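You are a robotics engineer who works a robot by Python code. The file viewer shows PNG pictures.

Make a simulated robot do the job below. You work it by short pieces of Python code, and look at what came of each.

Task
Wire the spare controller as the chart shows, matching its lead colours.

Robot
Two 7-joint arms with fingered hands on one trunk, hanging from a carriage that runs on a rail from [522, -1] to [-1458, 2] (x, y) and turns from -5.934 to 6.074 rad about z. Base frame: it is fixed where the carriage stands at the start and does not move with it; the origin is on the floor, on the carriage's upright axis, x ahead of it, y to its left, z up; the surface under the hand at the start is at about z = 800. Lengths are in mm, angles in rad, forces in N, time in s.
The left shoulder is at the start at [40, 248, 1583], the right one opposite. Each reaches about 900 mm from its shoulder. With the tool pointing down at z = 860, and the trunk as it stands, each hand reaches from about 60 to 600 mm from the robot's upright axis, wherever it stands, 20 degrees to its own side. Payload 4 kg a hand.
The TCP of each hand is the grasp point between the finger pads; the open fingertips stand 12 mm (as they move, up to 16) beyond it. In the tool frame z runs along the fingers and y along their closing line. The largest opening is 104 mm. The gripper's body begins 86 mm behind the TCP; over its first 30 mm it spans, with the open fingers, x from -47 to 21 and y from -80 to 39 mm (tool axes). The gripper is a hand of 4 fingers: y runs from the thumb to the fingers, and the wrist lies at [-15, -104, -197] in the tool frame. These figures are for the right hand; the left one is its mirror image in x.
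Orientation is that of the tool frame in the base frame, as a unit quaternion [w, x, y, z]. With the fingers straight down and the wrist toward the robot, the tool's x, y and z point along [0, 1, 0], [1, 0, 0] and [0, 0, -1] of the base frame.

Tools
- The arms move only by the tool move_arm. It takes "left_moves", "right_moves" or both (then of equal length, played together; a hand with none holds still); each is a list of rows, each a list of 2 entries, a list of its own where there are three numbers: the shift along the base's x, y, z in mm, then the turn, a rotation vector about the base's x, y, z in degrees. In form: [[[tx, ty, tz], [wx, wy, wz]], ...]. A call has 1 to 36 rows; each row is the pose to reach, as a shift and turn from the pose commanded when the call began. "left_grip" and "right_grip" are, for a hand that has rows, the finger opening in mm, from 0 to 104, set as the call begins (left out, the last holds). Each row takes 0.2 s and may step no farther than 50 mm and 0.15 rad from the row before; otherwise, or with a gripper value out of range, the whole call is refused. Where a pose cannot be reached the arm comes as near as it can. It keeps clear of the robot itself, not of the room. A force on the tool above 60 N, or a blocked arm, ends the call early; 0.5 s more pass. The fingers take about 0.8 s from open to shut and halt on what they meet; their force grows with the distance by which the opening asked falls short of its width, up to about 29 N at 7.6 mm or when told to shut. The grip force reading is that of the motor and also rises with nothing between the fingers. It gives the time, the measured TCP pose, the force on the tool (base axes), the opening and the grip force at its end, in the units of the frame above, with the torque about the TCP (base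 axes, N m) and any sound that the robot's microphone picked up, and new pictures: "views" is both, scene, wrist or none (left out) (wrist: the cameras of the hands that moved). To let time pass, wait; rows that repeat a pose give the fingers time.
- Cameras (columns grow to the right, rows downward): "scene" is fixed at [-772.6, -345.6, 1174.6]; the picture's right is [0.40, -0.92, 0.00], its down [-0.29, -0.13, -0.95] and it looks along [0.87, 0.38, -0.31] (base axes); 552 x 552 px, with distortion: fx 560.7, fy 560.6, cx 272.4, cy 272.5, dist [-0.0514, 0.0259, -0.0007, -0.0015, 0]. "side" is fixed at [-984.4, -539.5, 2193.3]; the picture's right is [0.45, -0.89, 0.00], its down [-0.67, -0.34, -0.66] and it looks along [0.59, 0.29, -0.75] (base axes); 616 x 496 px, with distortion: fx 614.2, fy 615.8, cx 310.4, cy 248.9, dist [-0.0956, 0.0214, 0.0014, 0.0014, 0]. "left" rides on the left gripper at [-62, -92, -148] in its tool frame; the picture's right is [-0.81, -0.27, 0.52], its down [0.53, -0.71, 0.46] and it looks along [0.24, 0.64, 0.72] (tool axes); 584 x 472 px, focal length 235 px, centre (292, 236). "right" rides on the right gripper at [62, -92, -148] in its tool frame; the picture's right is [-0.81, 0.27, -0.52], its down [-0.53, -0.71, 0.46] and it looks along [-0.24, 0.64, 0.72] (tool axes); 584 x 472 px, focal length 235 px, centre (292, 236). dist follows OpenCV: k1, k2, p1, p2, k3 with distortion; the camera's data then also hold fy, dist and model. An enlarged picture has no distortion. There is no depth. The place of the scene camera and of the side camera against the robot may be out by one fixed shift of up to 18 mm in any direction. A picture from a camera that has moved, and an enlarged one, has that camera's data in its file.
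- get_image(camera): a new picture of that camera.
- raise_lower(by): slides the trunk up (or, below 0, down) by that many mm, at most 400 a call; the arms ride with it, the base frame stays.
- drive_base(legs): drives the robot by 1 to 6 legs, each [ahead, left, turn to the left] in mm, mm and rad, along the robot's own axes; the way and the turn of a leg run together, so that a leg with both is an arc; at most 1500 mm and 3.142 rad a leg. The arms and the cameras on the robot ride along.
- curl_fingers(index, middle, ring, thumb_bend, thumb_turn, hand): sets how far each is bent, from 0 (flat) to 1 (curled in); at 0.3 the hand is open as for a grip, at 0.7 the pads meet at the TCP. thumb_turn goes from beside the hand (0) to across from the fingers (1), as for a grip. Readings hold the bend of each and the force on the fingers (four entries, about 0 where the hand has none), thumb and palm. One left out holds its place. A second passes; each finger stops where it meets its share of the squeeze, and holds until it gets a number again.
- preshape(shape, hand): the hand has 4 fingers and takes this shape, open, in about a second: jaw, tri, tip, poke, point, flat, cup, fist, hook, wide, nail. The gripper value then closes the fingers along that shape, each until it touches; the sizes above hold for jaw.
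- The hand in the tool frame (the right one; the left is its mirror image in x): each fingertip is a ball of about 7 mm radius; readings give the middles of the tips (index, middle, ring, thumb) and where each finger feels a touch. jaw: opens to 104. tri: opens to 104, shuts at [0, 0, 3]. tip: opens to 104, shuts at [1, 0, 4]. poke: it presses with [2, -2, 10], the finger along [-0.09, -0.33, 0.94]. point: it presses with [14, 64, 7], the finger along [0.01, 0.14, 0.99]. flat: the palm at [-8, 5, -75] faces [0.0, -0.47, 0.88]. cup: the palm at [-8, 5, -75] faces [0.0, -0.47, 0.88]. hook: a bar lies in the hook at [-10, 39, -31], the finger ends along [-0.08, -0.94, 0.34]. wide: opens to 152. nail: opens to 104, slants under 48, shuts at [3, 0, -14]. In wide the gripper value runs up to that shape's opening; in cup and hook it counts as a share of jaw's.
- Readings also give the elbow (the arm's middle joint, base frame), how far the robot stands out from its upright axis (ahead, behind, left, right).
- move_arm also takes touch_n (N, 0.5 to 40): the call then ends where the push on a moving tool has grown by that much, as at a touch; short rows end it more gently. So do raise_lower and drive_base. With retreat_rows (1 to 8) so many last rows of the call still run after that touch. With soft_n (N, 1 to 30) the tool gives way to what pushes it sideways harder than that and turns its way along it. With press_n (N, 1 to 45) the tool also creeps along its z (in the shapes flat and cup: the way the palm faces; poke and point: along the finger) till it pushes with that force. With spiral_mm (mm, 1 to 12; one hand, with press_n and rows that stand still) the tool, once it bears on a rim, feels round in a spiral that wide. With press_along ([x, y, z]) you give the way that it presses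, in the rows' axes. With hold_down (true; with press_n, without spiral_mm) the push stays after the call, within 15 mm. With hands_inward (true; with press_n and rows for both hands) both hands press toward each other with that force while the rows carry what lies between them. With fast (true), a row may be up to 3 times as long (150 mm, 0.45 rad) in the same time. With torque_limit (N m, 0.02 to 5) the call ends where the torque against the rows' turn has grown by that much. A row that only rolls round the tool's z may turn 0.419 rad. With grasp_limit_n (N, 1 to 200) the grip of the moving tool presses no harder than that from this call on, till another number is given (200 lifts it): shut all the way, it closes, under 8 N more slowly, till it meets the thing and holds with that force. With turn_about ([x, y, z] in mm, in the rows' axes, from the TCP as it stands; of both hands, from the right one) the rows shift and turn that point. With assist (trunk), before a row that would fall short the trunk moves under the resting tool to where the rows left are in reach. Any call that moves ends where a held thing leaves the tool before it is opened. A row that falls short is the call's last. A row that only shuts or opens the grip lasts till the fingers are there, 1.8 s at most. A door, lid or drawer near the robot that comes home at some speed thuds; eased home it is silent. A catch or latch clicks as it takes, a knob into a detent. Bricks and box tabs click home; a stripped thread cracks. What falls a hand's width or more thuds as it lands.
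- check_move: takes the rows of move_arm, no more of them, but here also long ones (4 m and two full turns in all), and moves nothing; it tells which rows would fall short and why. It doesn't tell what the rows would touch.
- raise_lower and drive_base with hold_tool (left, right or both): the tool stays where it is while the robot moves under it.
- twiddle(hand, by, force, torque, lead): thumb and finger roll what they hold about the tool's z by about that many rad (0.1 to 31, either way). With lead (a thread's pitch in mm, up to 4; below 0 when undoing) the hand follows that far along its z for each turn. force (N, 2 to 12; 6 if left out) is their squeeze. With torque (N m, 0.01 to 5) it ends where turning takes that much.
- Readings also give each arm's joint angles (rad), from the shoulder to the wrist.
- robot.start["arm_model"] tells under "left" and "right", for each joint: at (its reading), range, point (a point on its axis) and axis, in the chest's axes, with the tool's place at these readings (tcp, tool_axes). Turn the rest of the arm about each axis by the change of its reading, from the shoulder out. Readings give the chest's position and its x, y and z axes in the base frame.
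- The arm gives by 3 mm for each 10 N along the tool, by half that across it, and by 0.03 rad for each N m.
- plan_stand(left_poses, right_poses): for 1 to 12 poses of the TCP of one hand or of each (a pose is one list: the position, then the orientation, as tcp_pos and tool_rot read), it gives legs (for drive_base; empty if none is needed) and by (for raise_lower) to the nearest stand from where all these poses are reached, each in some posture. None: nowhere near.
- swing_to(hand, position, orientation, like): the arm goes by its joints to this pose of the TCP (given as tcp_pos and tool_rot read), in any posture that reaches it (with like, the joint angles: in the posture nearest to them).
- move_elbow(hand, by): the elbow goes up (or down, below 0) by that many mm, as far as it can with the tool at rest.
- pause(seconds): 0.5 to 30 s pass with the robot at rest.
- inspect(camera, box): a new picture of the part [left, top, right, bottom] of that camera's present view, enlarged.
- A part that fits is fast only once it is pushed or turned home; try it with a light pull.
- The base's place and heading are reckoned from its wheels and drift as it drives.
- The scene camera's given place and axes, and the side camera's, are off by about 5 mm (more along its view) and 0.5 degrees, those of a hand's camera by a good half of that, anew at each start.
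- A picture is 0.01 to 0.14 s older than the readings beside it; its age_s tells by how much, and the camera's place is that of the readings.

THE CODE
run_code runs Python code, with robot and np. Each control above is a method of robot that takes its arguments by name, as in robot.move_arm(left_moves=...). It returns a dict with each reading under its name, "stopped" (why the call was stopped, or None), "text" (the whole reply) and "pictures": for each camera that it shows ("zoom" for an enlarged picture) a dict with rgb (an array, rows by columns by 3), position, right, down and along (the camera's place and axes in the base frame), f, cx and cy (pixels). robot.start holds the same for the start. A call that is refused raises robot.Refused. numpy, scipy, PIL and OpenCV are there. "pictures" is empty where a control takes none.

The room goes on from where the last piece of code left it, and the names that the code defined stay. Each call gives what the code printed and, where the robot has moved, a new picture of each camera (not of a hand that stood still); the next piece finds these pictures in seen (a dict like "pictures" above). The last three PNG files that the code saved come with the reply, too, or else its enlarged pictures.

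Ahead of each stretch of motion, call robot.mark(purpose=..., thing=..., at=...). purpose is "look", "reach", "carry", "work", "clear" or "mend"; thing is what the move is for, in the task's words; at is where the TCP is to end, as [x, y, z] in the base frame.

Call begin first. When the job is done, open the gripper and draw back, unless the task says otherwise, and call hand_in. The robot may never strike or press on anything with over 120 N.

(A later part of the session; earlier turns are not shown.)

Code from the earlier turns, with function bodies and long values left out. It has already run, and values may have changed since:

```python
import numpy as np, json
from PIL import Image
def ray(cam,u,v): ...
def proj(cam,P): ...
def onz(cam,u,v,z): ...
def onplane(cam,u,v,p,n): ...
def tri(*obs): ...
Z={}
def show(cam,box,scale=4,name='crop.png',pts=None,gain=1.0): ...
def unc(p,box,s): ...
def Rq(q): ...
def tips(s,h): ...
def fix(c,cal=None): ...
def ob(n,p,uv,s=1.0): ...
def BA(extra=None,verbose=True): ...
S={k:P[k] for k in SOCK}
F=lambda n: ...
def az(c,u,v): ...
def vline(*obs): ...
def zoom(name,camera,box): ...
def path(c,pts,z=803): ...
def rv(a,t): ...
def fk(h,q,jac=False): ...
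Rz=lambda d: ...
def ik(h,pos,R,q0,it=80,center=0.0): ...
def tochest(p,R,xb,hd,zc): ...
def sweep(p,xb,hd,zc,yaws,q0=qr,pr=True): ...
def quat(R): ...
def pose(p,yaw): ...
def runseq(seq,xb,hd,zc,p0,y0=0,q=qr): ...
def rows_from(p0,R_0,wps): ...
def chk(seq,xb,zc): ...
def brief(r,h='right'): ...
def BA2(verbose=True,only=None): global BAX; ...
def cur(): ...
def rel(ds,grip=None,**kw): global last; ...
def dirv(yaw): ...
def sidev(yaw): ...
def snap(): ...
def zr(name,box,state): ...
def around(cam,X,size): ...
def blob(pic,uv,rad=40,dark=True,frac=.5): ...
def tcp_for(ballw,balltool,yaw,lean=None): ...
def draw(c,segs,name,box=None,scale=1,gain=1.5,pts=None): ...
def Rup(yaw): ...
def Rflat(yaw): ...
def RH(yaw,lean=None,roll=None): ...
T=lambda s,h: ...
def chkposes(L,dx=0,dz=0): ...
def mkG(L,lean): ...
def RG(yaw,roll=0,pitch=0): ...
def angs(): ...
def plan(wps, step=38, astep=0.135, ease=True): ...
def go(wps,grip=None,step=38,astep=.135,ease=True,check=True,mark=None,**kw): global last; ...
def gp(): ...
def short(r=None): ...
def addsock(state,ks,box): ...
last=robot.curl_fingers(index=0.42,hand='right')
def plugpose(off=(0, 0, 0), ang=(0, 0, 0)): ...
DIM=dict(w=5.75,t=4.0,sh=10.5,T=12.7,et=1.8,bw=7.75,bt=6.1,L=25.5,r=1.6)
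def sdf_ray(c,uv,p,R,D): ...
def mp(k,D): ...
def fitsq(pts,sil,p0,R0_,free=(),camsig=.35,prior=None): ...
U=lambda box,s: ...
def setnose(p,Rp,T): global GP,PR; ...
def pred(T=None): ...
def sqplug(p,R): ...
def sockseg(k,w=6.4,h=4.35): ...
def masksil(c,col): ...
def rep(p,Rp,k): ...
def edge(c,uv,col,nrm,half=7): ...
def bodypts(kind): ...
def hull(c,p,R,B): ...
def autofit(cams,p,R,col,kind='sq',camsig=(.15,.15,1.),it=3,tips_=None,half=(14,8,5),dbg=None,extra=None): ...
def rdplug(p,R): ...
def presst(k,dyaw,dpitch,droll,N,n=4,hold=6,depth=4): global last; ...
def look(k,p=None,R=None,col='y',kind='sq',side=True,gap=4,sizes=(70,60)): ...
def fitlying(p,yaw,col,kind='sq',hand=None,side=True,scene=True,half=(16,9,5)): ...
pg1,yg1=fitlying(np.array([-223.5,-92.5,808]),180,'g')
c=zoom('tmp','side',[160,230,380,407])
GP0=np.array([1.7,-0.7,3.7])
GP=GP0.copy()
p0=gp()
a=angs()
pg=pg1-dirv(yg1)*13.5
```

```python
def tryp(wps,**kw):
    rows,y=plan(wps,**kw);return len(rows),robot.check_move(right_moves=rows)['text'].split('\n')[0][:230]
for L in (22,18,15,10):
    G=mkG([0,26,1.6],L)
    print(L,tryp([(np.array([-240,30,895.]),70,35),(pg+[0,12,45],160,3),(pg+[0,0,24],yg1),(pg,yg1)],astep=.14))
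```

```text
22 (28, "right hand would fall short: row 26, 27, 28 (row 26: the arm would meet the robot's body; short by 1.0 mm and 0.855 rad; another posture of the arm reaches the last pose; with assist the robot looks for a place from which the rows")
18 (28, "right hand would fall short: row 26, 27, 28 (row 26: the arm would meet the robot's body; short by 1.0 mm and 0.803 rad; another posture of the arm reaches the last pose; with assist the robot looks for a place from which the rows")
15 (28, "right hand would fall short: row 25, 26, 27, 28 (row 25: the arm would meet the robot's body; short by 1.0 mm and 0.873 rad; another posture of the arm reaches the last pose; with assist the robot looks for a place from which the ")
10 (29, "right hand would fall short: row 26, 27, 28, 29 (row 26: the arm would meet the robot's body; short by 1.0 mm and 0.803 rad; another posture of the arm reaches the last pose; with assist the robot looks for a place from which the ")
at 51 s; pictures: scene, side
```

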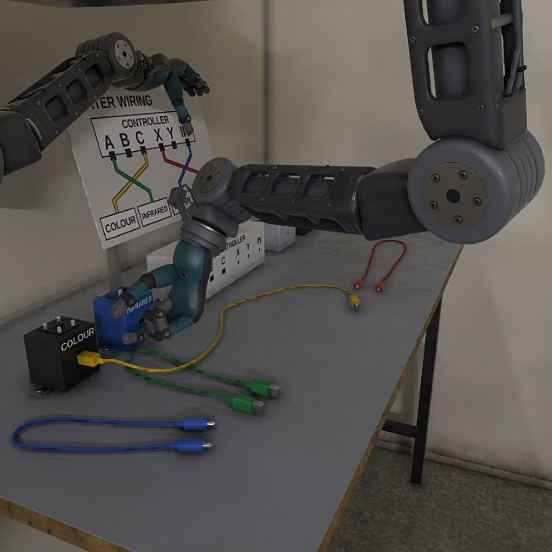

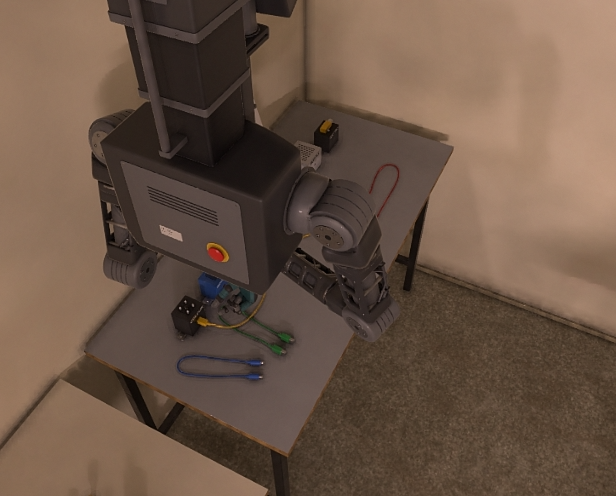

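```python
G=mkG([0,26,1.6],20)
pgb=np.array([-265,-80,810.6])
for dx,dz in [(0,40),(0,75),(0,110),(-60,0),(-60,60),(100,0),(100,60),(160,40),(160,80)]:
    o=np.array([-dx,0,-dz]);out=[]
    for q in (pg,pgb):
        n,t=tryp([(np.array([-240,30,895.])+o,70,35),(q+o+[0,12,45],160,3),(q+o+[0,0,24],yg1),(q+o,yg1)],astep=.14);out.append(t[:22] if 'every' in t else t[28:120])
    print(dx,dz,n,out)
```

```text
0 40 28 [" row 26, 27, 28 (row 26: the arm would meet the robot's body; short by 1.0 mm and 0.838 rad;", " row 26, 27, 28 (row 26: the arm would meet the robot's body; short by 1.0 mm and 0.855 rad;"]
0 75 28 [" row 26, 27, 28 (row 26: the arm would meet the robot's body; short by 1.0 mm and 0.838 rad;", " row 26, 27, 28 (row 26: the arm would meet the robot's body; short by 1.0 mm and 0.855 rad;"]
0 110 28 [" row 26, 27, 28 (row 26: the arm would meet the robot's body; short by 1.0 mm and 0.838 rad;", " row 26, 27, 28 (row 26: the arm would meet the robot's body; short by 1.0 mm and 0.855 rad;"]
-60 0 28 [' row 26, 27, 28 (row 26: joint 6, 7 at its end (1 is at the shoulder); short by 1.0 mm and 1', " row 26, 27, 28 (row 26: the arm would meet the robot's body; short by 1.0 mm and 0.96 rad; "]
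-60 60 28 [" row 26, 27, 28 (row 26: the arm would meet the robot's body; short by 1.0 mm and 0.82 rad; ", " row 26, 27, 28 (row 26: the arm would meet the robot's body; short by 1.0 mm and 0.838 rad;"]
100 0 28 [" row 26, 27, 28 (row 26: the arm would meet the robot's body; short by 1.0 mm and 0.82 rad; ", " row 26, 27, 28 (row 26: the arm would meet the robot's body; short by 1.0 mm and 0.82 rad; "]
100 60 28 [" row 26, 27, 28 (row 26: the arm would meet the robot's body; short by 1.0 mm and 0.855 rad;", " row 26, 27, 28 (row 26: the arm would meet the robot's body; short by 1.0 mm and 0.855 rad;"]
160 40 28 [" row 26, 27, 28 (row 26: the arm would meet the robot's body; short by 1.0 mm and 0.838 rad;", " row 26, 27, 28 (row 26: the arm would meet the robot's body; short by 1.0 mm and 0.838 rad;"]
160 80 28 [" row 26, 27, 28 (row 26: the arm would meet the robot's body; short by 1.0 mm and 0.855 rad;", " row 26, 27, 28 (row 26: the arm would meet the robot's body; short by 1.0 mm and 0.873 rad;"]
at 51 s; pictures: scene, side
```

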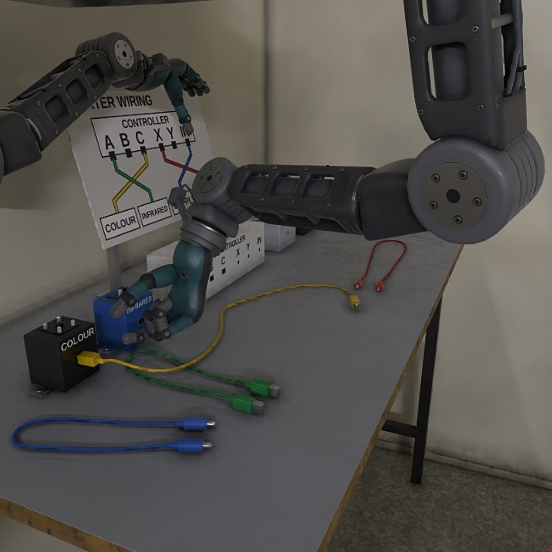

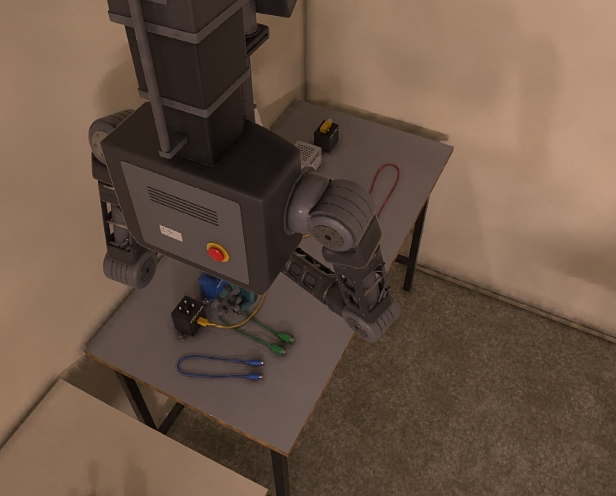

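```python
_plan=plan
def plan(wps,step=38,astep=.135,ease=True):
    rows,y=_plan(wps,step,astep,ease);prev=np.zeros(3)
    for r in rows:
        v=np.array(r[1]);n=np.linalg.norm(v)
        if n>1e-6:
            v2=v*(1-360/n)
            if np.linalg.norm(v2-prev)<np.linalg.norm(v-prev):v=v2
        r[1]=[float(a) for a in v];prev=v
    return rows,y
for L in (25,20):
    G=mkG([0,26,1.6],L)
    print(L,tryp([(np.array([-240,30,895.]),70,35),(pg+[0,12,45],160,3),(pg+[0,0,24],yg1),(pg,yg1)],astep=.14))
```

```text
25 (27, 'every row is in reach')
20 (28, 'every row is in reach')
at 51 s; pictures: scene, side
```

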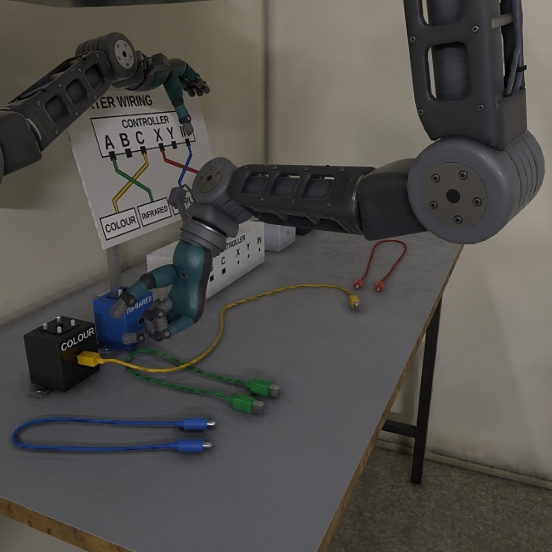

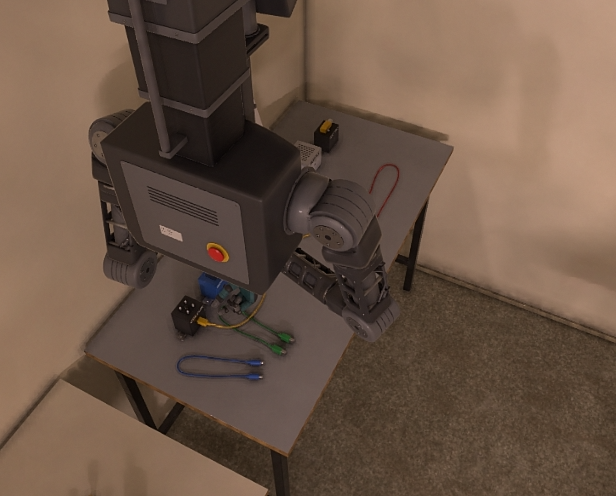

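```python
G=mkG([0,26,1.6],22)
go([(np.array([-240,30,895.]),70,35),(pg+[0,12,45],160,3),(pg+[0,0,20],yg1)],astep=.14,mark=('reach','green lead, first plug'));short()
pg1,yg1=fitlying(pg1,yg1,'g',hand=True)
w=tips(last,'right')[[0,3]];print((w-pg1)@sidev(yg1),(w-pg1)@dirv(yg1))
draw(fix(Z['L_sc']),[],'a.png',pts=w)
```

```text
t 57.0 stop None GP [-223.73  -79.39  829.67] ang [178.25  -0.19   0.04] F [-1.0, 0.1, 0.1] T [-0.02, 0.0, 0.0] 
  fing [0.0, 0.0, 0.0, 0.1, 0.0, 0.1] bend [0.59, 0.93, 0.95, 0.6, 1.0] tips [-0.2, 20.1, 4.3] [-0.5, -19.7, 3.7] world [-244.46  -76.74  829.66] [-204.73  -78.36  827.7 ] q [0.768, 0.264, -1.972, 1.621, 1.449, -1.424, -1.466]
edge pts [42, 42, 21] cost 13.2 shifts [[0.07, 0.05, 0.1], [-0.05, -0.08, -0.06], [-3.6, 0.6, -1.69]] sd [0.31 0.2  0.34] [0.47 0.31 0.35]
front [-225.15  -94.71  808.14] yaw 178.7 pitch -0.1 roll -2.3
[ 19.71 -20.04] [-17.53 -16.8 ]
at 57 s; pictures: scene, right, side, fit.png, a.png
```

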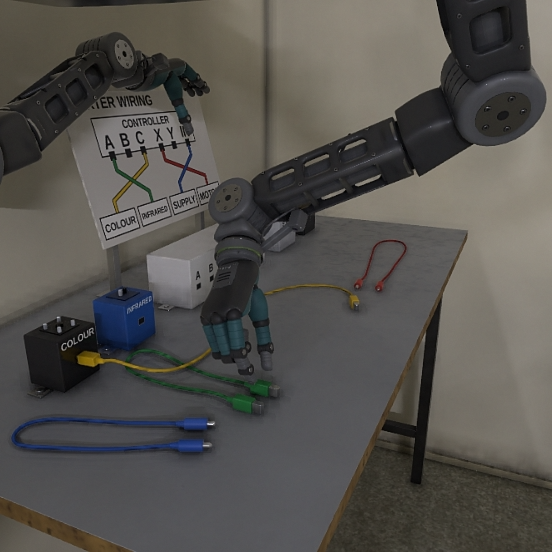

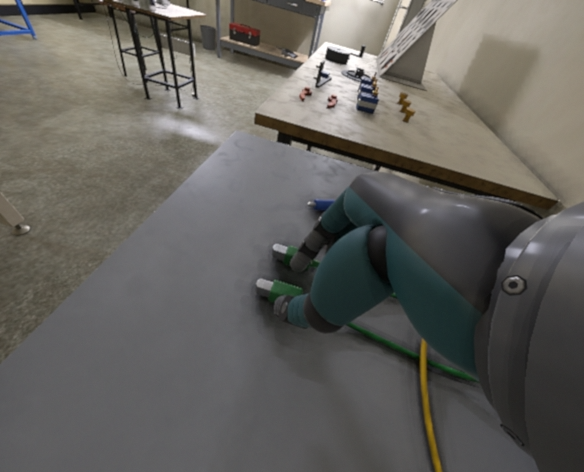

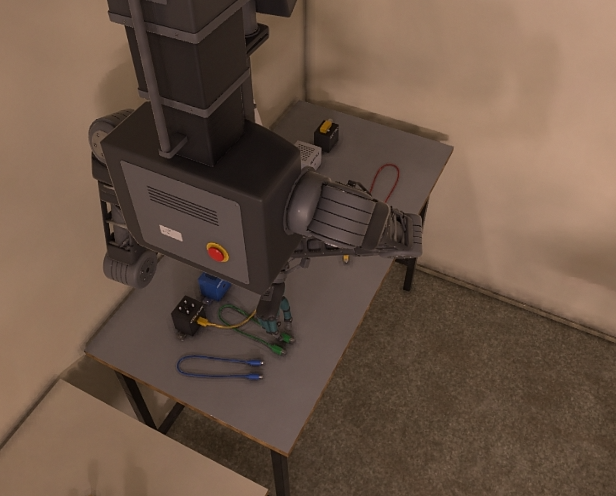

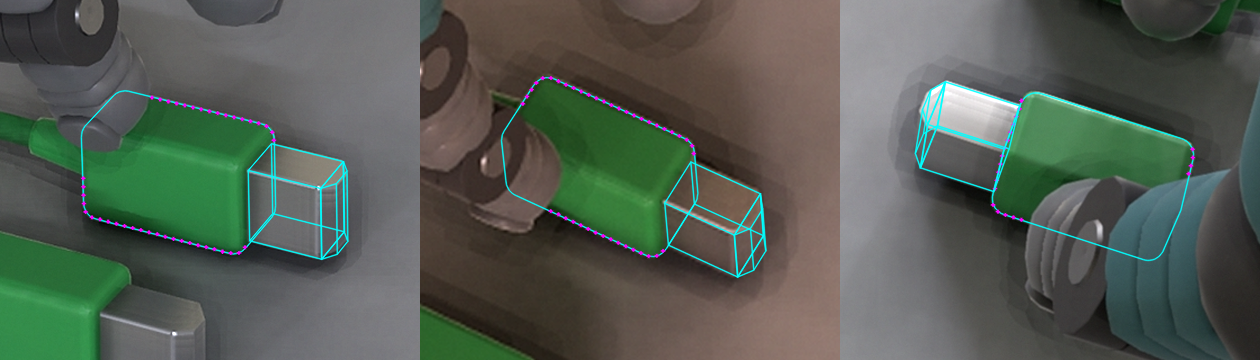

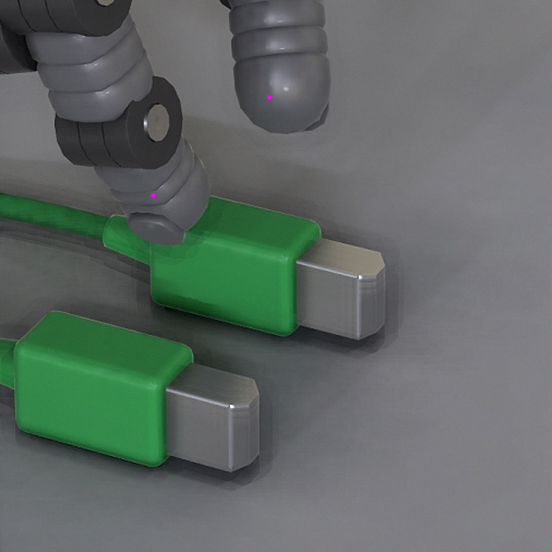

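```python
t=gp();t[2]=810.3;t[1]-=.5
go([(t,yg1)],step=8,mark=('reach','green lead, first plug'));short()
rel([[0,0,0]],grip=0);short();print(last['right_gripper_force'],last['right_grip_width'])
p,Rp,dc=autofit([zoom('L_sc','scene',around('scene',pg1,70)),zoom('L_si','side',around('side',pg1,60)),zr('L_r',[225,235,323,314],snap())],pg1,Rup(yg1),'g',dbg=True,camsig=[.15,.15,1])
def inhand(p,Rp):
    Rg=cur()[1]@G.T;g=cur()[0]+cur()[1]@GP0;print('front face in grasp frame',Rg.T@(p-g),'axis',Rg.T@Rp[:,0],'wide',Rg.T@Rp[:,1])
inhand(p,Rp)
```

```text
t 58.1 stop None GP [-224.39  -80.98  810.77] ang [178.65   0.15  -0.05] F [-0.4, -0.2, -0.1] T [-0.06, -0.01, 0.0] 
  fing [0.0, 0.0, 0.1, 0.1, 0.4, 0.0] bend [0.59, 0.93, 0.95, 0.6, 1.0] tips [-0.2, 20.1, 4.3] [-0.5, -19.7, 3.7] world [-245.14  -78.47  810.64] [-205.39  -79.83  808.92] q [0.742, 0.243, -1.983, 1.557, 1.429, -1.405, -1.503]
t 59.6 stop None GP [-224.09  -81.18  810.87] ang [178.65   0.15  -0.05] F [0.8, 0.7, 0.0] T [-0.03, -0.03, 0.04] 
  fing [28.8, 0.0, 0.1, 0.0, 28.7, 0.0] bend [0.68, 0.97, 0.99, 0.66, 1.0] tips [1.8, 9.1, 4.0] [-0.2, -12.0, 2.1] world [-233.89  -80.93  811.16] [-212.67  -79.35  811.03] q [0.744, 0.243, -1.983, 1.557, 1.429, -1.405, -1.503]
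28.9 5.8
edge pts [31, 35, 34] cost 18.9 shifts [[0.03, 0.04, 0.05], [-0.01, -0.05, -0.03], [-2.48, 0.95, -2.17]] sd [0.31 0.19 0.34] [0.68 0.27 0.3 ]
front face in grasp frame [-2.1  13.41 -1.76] axis [-0.06  1.    0.01] wide [ 0.   -0.01  1.  ]
at 60 s; pictures: scene, right, side, fit.png
```

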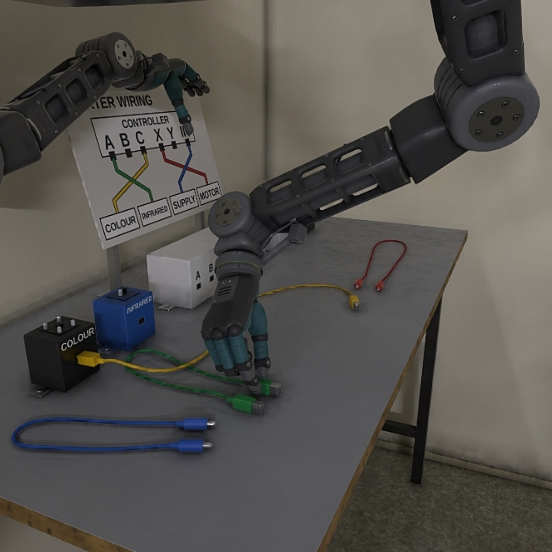

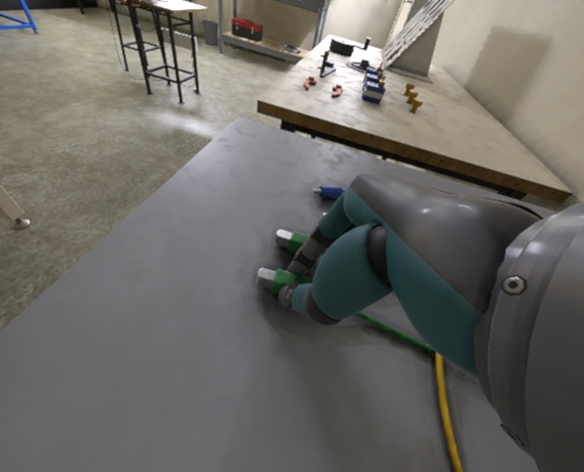

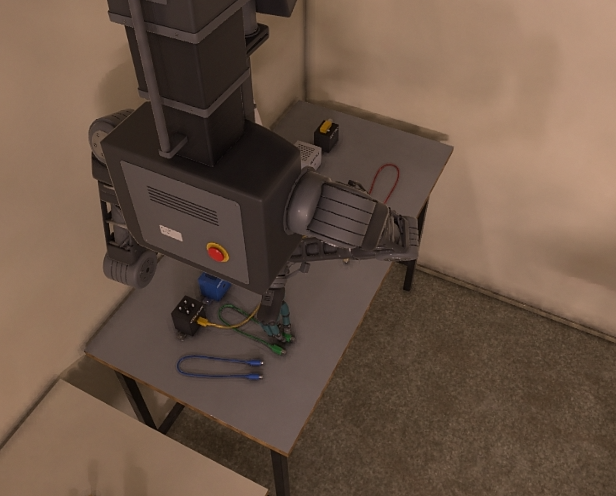

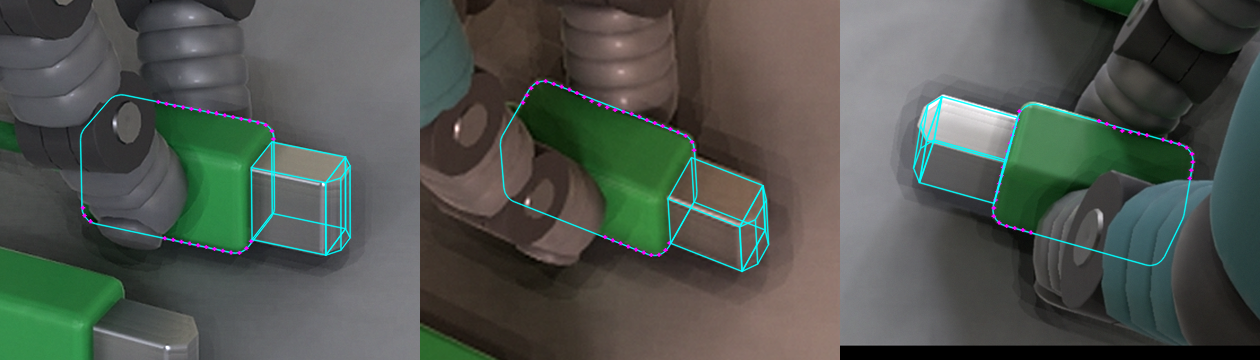

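```python
print(Z['r13c']['position'])
setnose(p,Rp,DIM['T']);p0=gp();GPn=GP.copy()
tg=S['IR']+[0,-9,1]
go([(p0+[0,0,22],yg1),(np.array([-215,-30,872.]),125,15),(np.array([-185,70,870.]),35,68,-2),(tg+[0,-18,7],2,87,-4),(tg,0,88.5,-4.5)],astep=.14,mark=('carry','green lead to INFRARED'));short()
p,Rp=pred();p,Rp=look('IR',p,Rp,'g');inhand(p,Rp)
```

```text
[-136.8  128.5  943.6]
t 65.7 stop None GP [-167.88  136.66  836.66] ang [ 0.02 88.71 -4.42] F [0.6, -0.1, -0.2] T [-0.01, -0.02, -0.02] 
  fing [28.1, 0.0, 0.1, 0.0, 28.0, 0.0] bend [0.68, 1.0, 1.0, 0.66, 1.0] tips [1.8, 9.1, 4.0] [0.7, -12.3, 1.7] world [-165.6   109.52  826.12] [-165.59  109.8   847.67] q [0.417, 0.093, -1.306, 1.145, 1.274, -1.422, 1.302]
edge pts [36, 49, 39] cost 18.5 shifts [[0.02, 0.06, 0.08], [-0.01, -0.06, -0.05], [-4.04, -0.14, -0.88]] sd [0.29 0.24 0.31] [0.52 0.22 0.23]
front [-165.81  122.82  836.23] nose end [-165.62  135.64  835.57] at face [ 1.38  0.   -1.16] gap 21.37 yaw -0.8 pitch -3.0 wide axis tilt 0.2
front face in grasp frame [-1.31 12.46  0.36] axis [-0.02  1.    0.02] wide [ 0.02 -0.01  1.  ]
at 66 s; pictures: scene, right, side, fit.png
```

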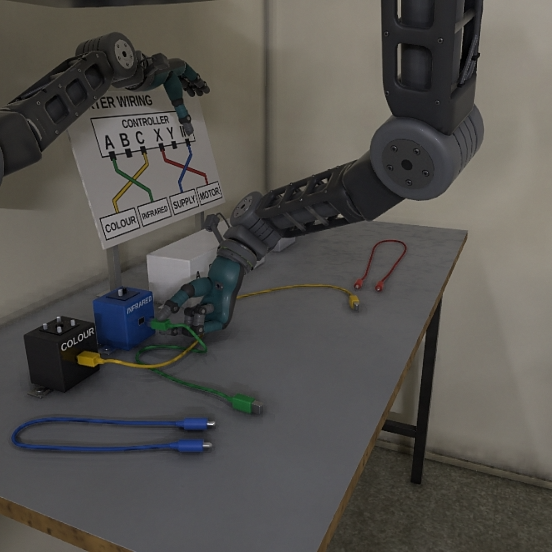

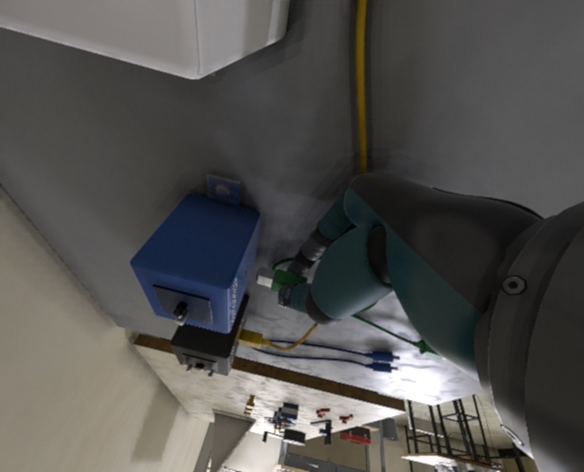

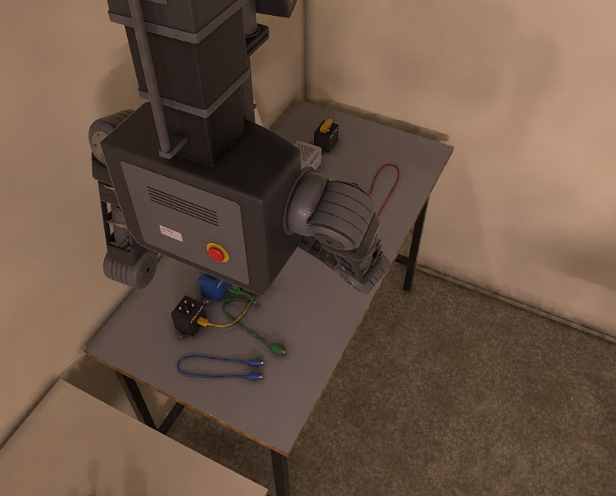

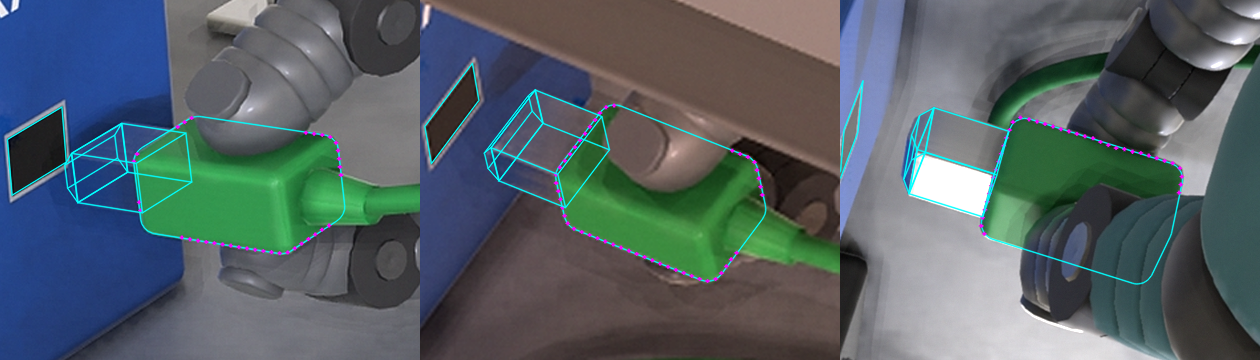

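```python
def enter(k,p,Rp,T,thing,xb=-.4,zb=0,depth=3.5):
    n=p+Rp[:,0]*T;d=S[k]+[xb,0,zb]-n;print('shift',d)
    robot.mark(purpose='work',thing=thing,at=(cur()[0]+d+[0,T,0]).round(1).tolist())
    ys=np.linspace(0,d[1]+depth,int(np.ceil((d[1]+depth)/3))+1)[1:]
    rel([[d[0]*min(1,(i+1)/2),y,d[2]*min(1,(i+1)/2)] for i,y in enumerate(ys)],touch_n=6);short()
enter('IR',p,Rp,DIM['T'],'plug the green lead into INFRARED')
p,Rp=look('IR',col='g',gap=9)
```

```text
shift [-1.66  8.55  0.71]
t 67.4 stop None GP [-168.57  145.97  837.69] ang [-0.22 88.61 -4.54] F [0.1, -2.6, -0.1] T [0.0, -0.01, 0.04] 
  fing [28.3, 0.1, 0.1, 0.0, 27.7, 0.1] bend [0.68, 1.0, 1.0, 0.66, 1.0] tips [1.8, 9.1, 4.0] [0.7, -12.3, 1.7] world [-166.38  118.81  827.21] [-166.4   119.13  848.76] q [0.417, 0.068, -1.309, 1.129, 1.265, -1.419, 1.311]
edge pts [25, 39, 1] cost 4.0 shifts [[0.0, 0.02, 0.02], [-0.0, -0.03, -0.02], [-0.06, 0.14, 0.05]] sd [0.31 0.23 0.36] [0.62 0.59 0.41]
front [-168.18  131.91  836.87] nose end [-168.22  144.72  836.04] at face [-1.34  0.   -0.21] gap 12.27 yaw 0.2 pitch -3.7 wide axis tilt 0.1
at 67 s; pictures: scene, right, side, fit.png
```

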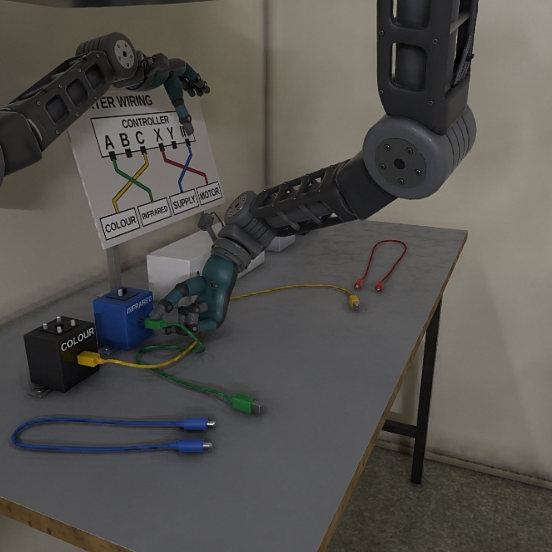

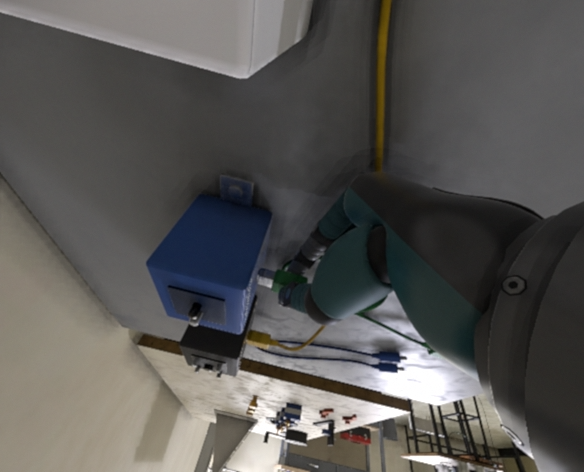

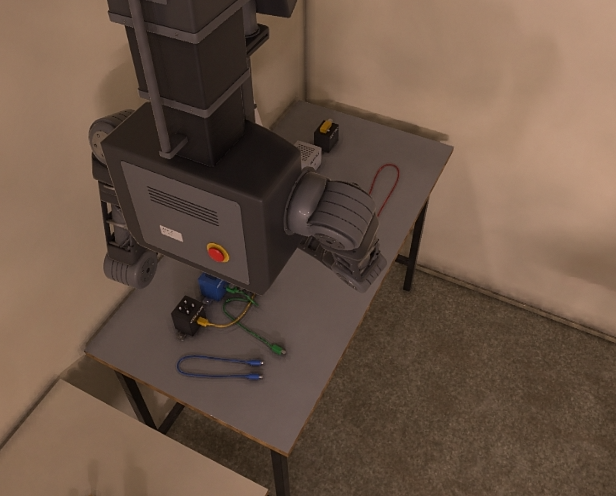

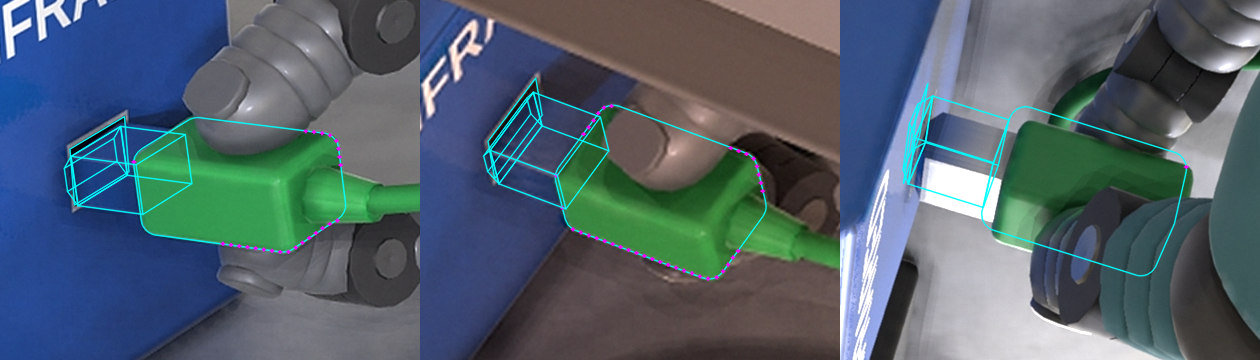

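```python
rel([[.6,-2.2,0],[1.3,-2.2,0.1],[1.3,0,.1],[1.3,2.5,.1]],touch_n=6);short()
p,Rp=look('IR',col='g',gap=9)
```

```text
t 68.5 stop None GP [-168.99  147.46  837.18] ang [ 0.01 88.62 -4.55] F [-0.9, -2.7, 0.3] T [-0.01, 0.03, 0.02] 
  fing [28.1, 0.0, 0.0, 0.0, 28.0, 0.0] bend [0.68, 1.0, 1.0, 0.66, 1.0] tips [1.8, 9.1, 4.0] [0.7, -12.3, 1.7] world [-166.69  120.3   826.71] [-166.71  120.62  848.26] q [0.419, 0.058, -1.307, 1.115, 1.265, -1.419, 1.307]
edge pts [25, 47, 37] cost 18.5 shifts [[-0.03, 0.11, 0.07], [0.04, -0.13, -0.05], [-5.21, 0.13, -1.84]] sd [0.31 0.27 0.33] [0.57 0.28 0.24]
front [-166.9   134.39  836.81] nose end [-166.72  147.21  836.15] at face [0.12 0.   0.02] gap 9.8 yaw -0.8 pitch -3.0 wide axis tilt -0.2
at 68 s; pictures: scene, side, fit.png
```

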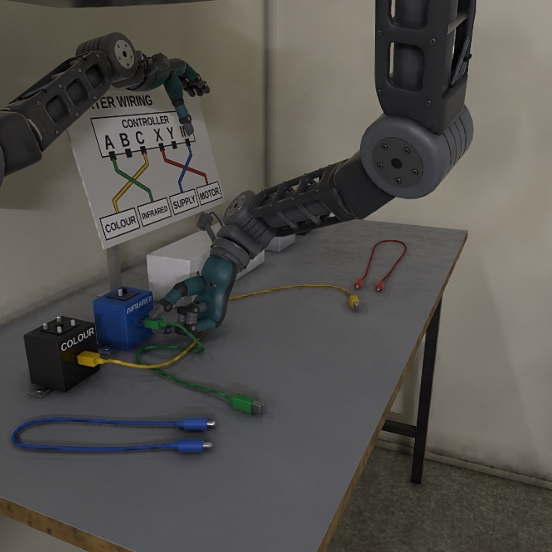

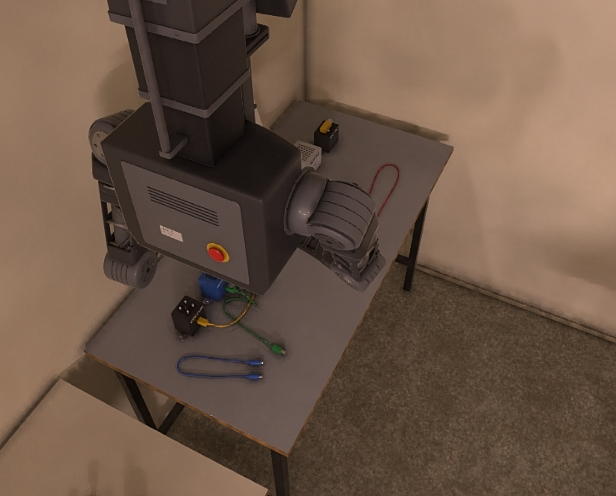

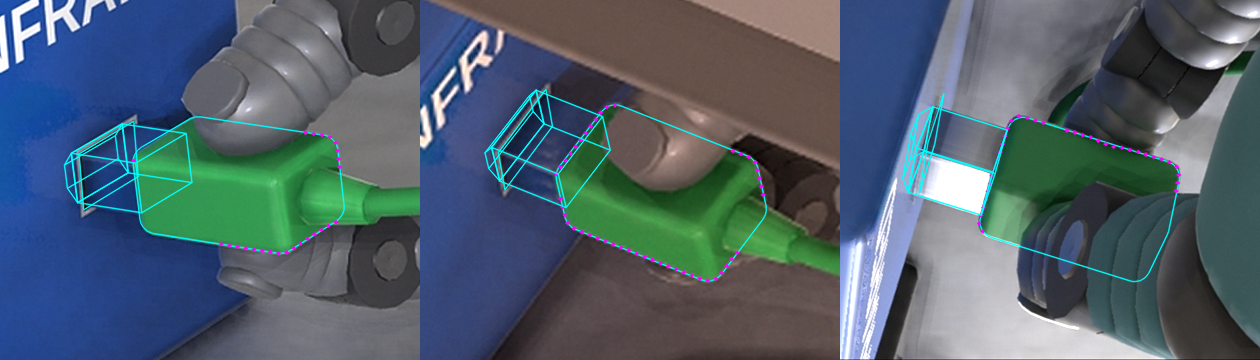

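```python
presst('IR',-4,-4,0,13,n=5,hold=6,depth=4)
p,Rp=look('IR',col='g',gap=1)
```

```text
t 71.0 stop None GP [-165.3   154.29  834.68] ang [-4.08 88.26 -9.  ] F [0.4, -12.0, -0.2] T [0.0, 0.02, 0.04] 
  fing [28.4, 0.1, 0.0, 0.0, 28.0, 0.0] bend [0.67, 1.0, 1.0, 0.66, 1.0] tips [0.9, 9.8, 4.4] [-2.0, -11.0, 1.4] world [-165.62  125.54  825.73] [-165.75  125.54  846.94] q [0.412, 0.052, -1.311, 1.141, 1.229, -1.414, 1.442]
edge pts [24, 38, 17] cost 7.6 shifts [[-0.01, 0.0, -0.02], [0.02, 0.01, 0.01], [-0.26, -0.6, 0.51]] sd [0.27 0.22 0.29] [0.65 0.32 0.26]
front [-167.45  139.9   836.59] nose end [-166.73  152.71  836.38] at face [-0.33  0.    0.24] gap 4.29 yaw -3.2 pitch -0.9 wide axis tilt 0.4
at 71 s; pictures: scene, right, side, fit.png
```

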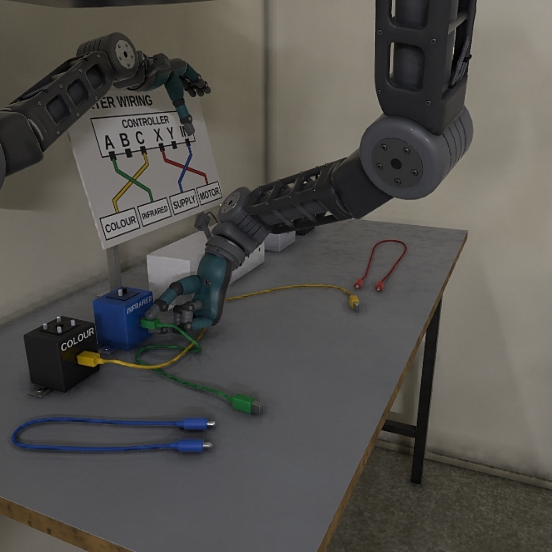

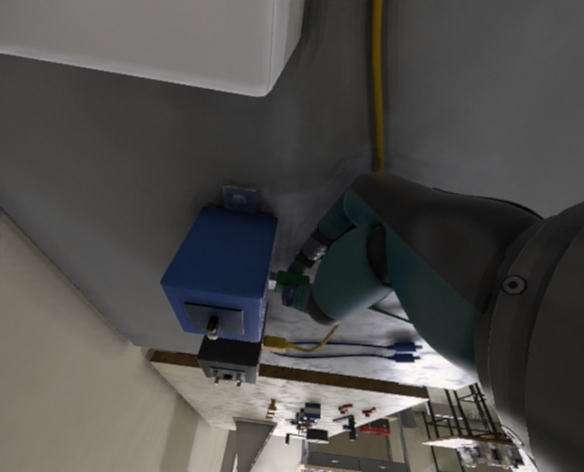

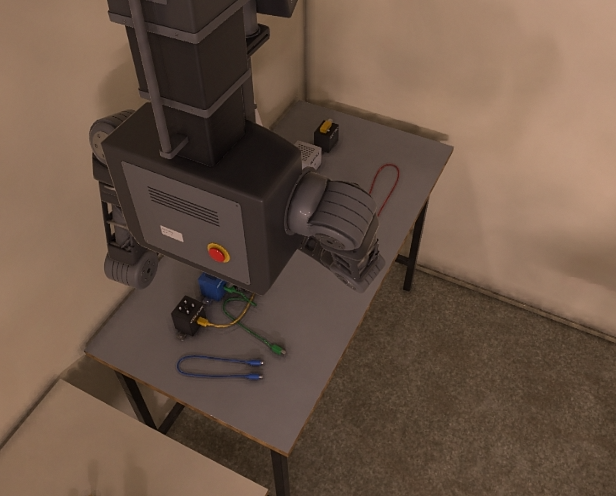

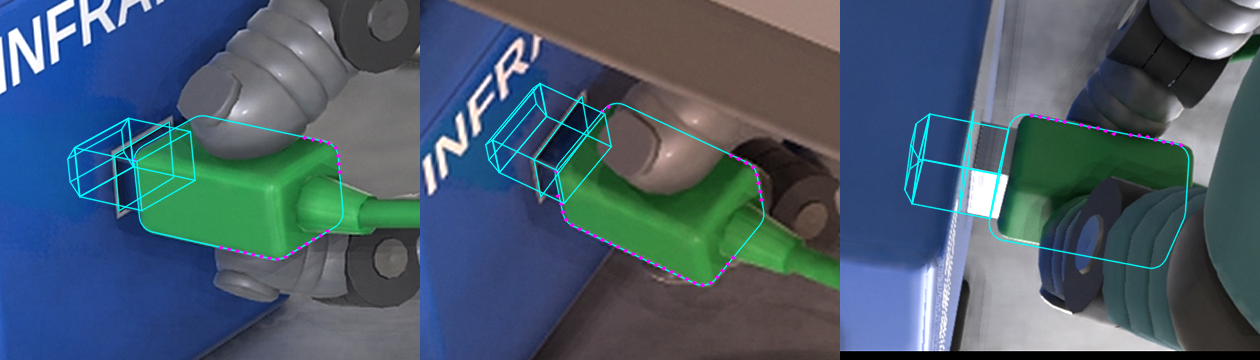

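```python
presst('IR',2,-1,0,17,n=3,hold=4,depth=4)
p,Rp=look('IR',col='g',gap=0)
```

```text
t 72.7 stop None GP [-166.76  160.24  834.11] ang [-1.85 88.19 -9.91] F [0.3, -15.5, 1.2] T [0.02, 0.02, 0.04] 
  fing [26.8, 0.0, 0.1, 0.1, 27.2, 0.1] bend [0.67, 1.0, 1.0, 0.66, 1.0] tips [0.9, 9.8, 4.4] [-2.0, -11.0, 1.4] world [-165.94  131.36  825.62] [-166.09  131.69  846.83] q [0.431, 0.005, -1.321, 1.086, 1.223, -1.438, 1.422] heard: snap
edge pts [25, 32, 4] cost 2.7 shifts [[-0.01, 0.02, 0.01], [0.01, -0.02, -0.01], [0.03, -0.15, 0.0]] sd [0.34 0.23 0.41] [0.64 0.83 0.57]
front [-166.7   144.8   835.87] nose end [-166.63  157.63  835.58] at face [ 0.17  0.   -0.4 ] gap -0.61 yaw -0.3 pitch -1.3 wide axis tilt 0.1
at 73 s; pictures: scene, right, side, fit.png
```

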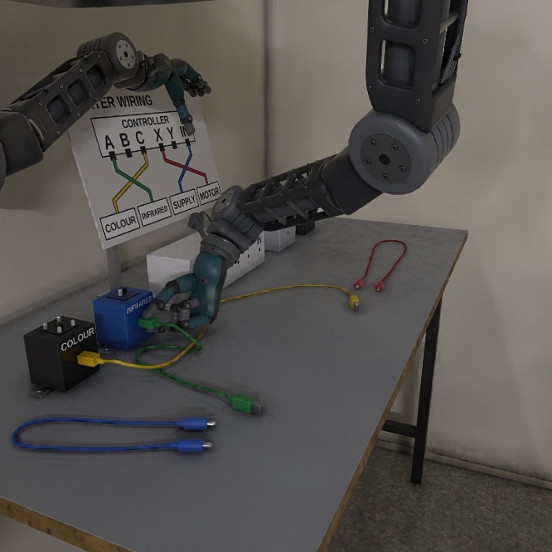

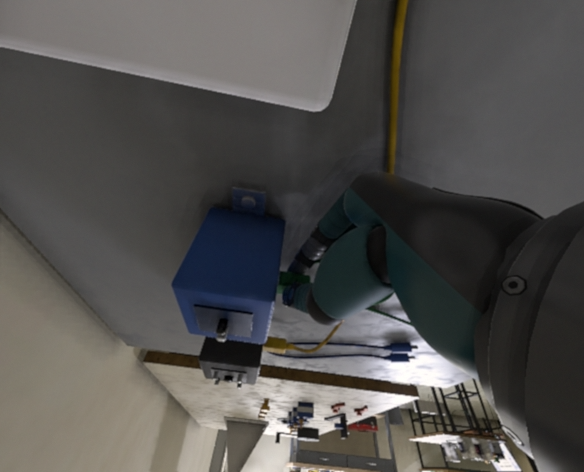

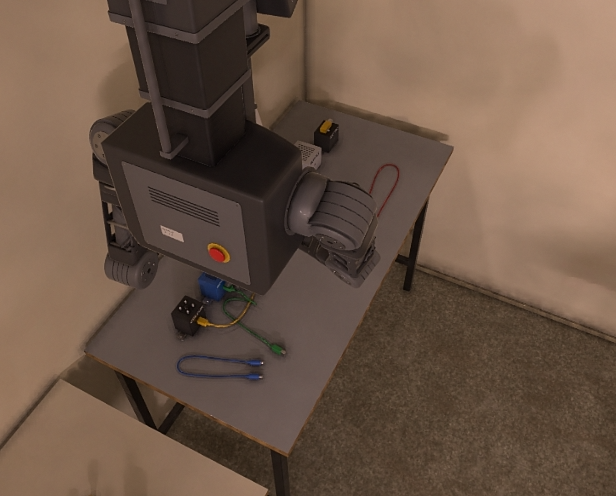

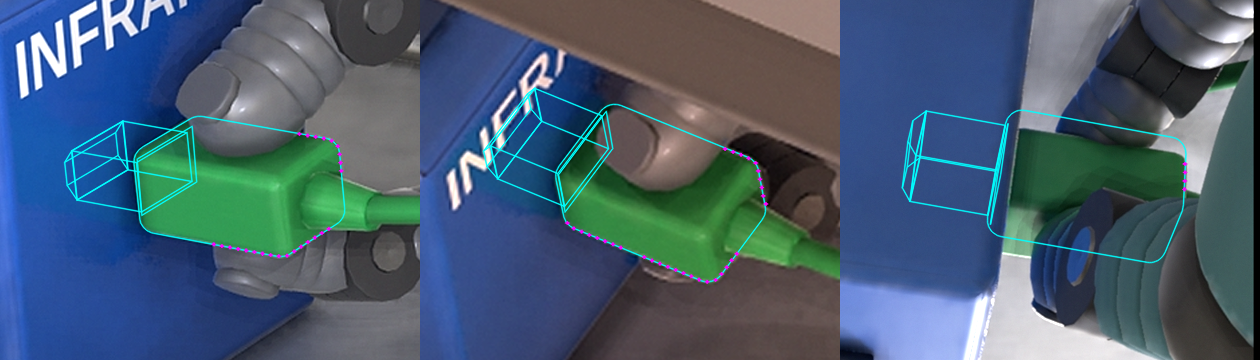

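```python
def pull(k,thing,dyaw=0,dpitch=0,N=3.5,n=7):
    global last
    robot.mark(purpose='work',thing='light pull on '+thing,at=(cur()[0]+[0,-4,0]).round(1).tolist())
    pv=S[k]+[0,4,0]-cur()[0];rows=[[[0,0,0],[dpitch*min(1,i/3),0,dyaw*min(1,i/3)]] for i in range(1,n+1)]
    last=robot.move_arm(right_moves=rows,turn_about=pv.tolist(),press_n=N,press_along=[0,-1,0]);short()
pull('IR','the green plug in INFRARED',1,5)
p,Rp=look('IR',col='g',gap=0)
import shutil;shutil.copy('fit.png','fit0.png');Image.open('fit0.png').save('a.png')
pg2,yg2=fitlying(np.array([-269,-96,808]),180,'g',half=(30,12,5))
```

```text
t 74.2 stop None GP [-167.29  156.32  839.59] ang [-0.97 88.44 -4.13] F [1.1, 3.7, -4.3] T [0.06, -0.03, 0.04] 
  fing [28.1, 0.1, 0.0, 0.0, 24.5, 0.0] bend [0.67, 1.0, 1.0, 0.66, 1.0] tips [0.9, 9.8, 4.4] [2.4, -11.1, 1.8] world [-166.08  128.47  828.23] [-164.83  130.86  849.17] q [0.41, 0.051, -1.297, 1.121, 1.255, -1.408, 1.323]
edge pts [26, 33, 8] cost 6.0 shifts [[-0.01, 0.0, -0.01], [0.0, -0.02, -0.01], [0.12, 0.5, 1.53]] sd [0.28 0.23 0.33] [0.58 0.47 0.34]
front [-166.66  144.25  836.17] nose end [-166.21  156.97  834.53] at face [ 0.22  0.   -0.11] gap -0.06 yaw -2.0 pitch -7.3 wide axis tilt -2.2
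edge pts [51, 51] cost 4.5 shifts [[0.01, 0.11, 0.05], [-0.01, -0.1, -0.04]] sd [0.29 0.21 0.33] [0.37 0.28 0.34]
front [-268.08  -91.74  808.33] yaw 174.4 pitch 0.5 roll -1.8
at 74 s; pictures: scene, right, left, side, fit0.png, a.png, fit.png
```

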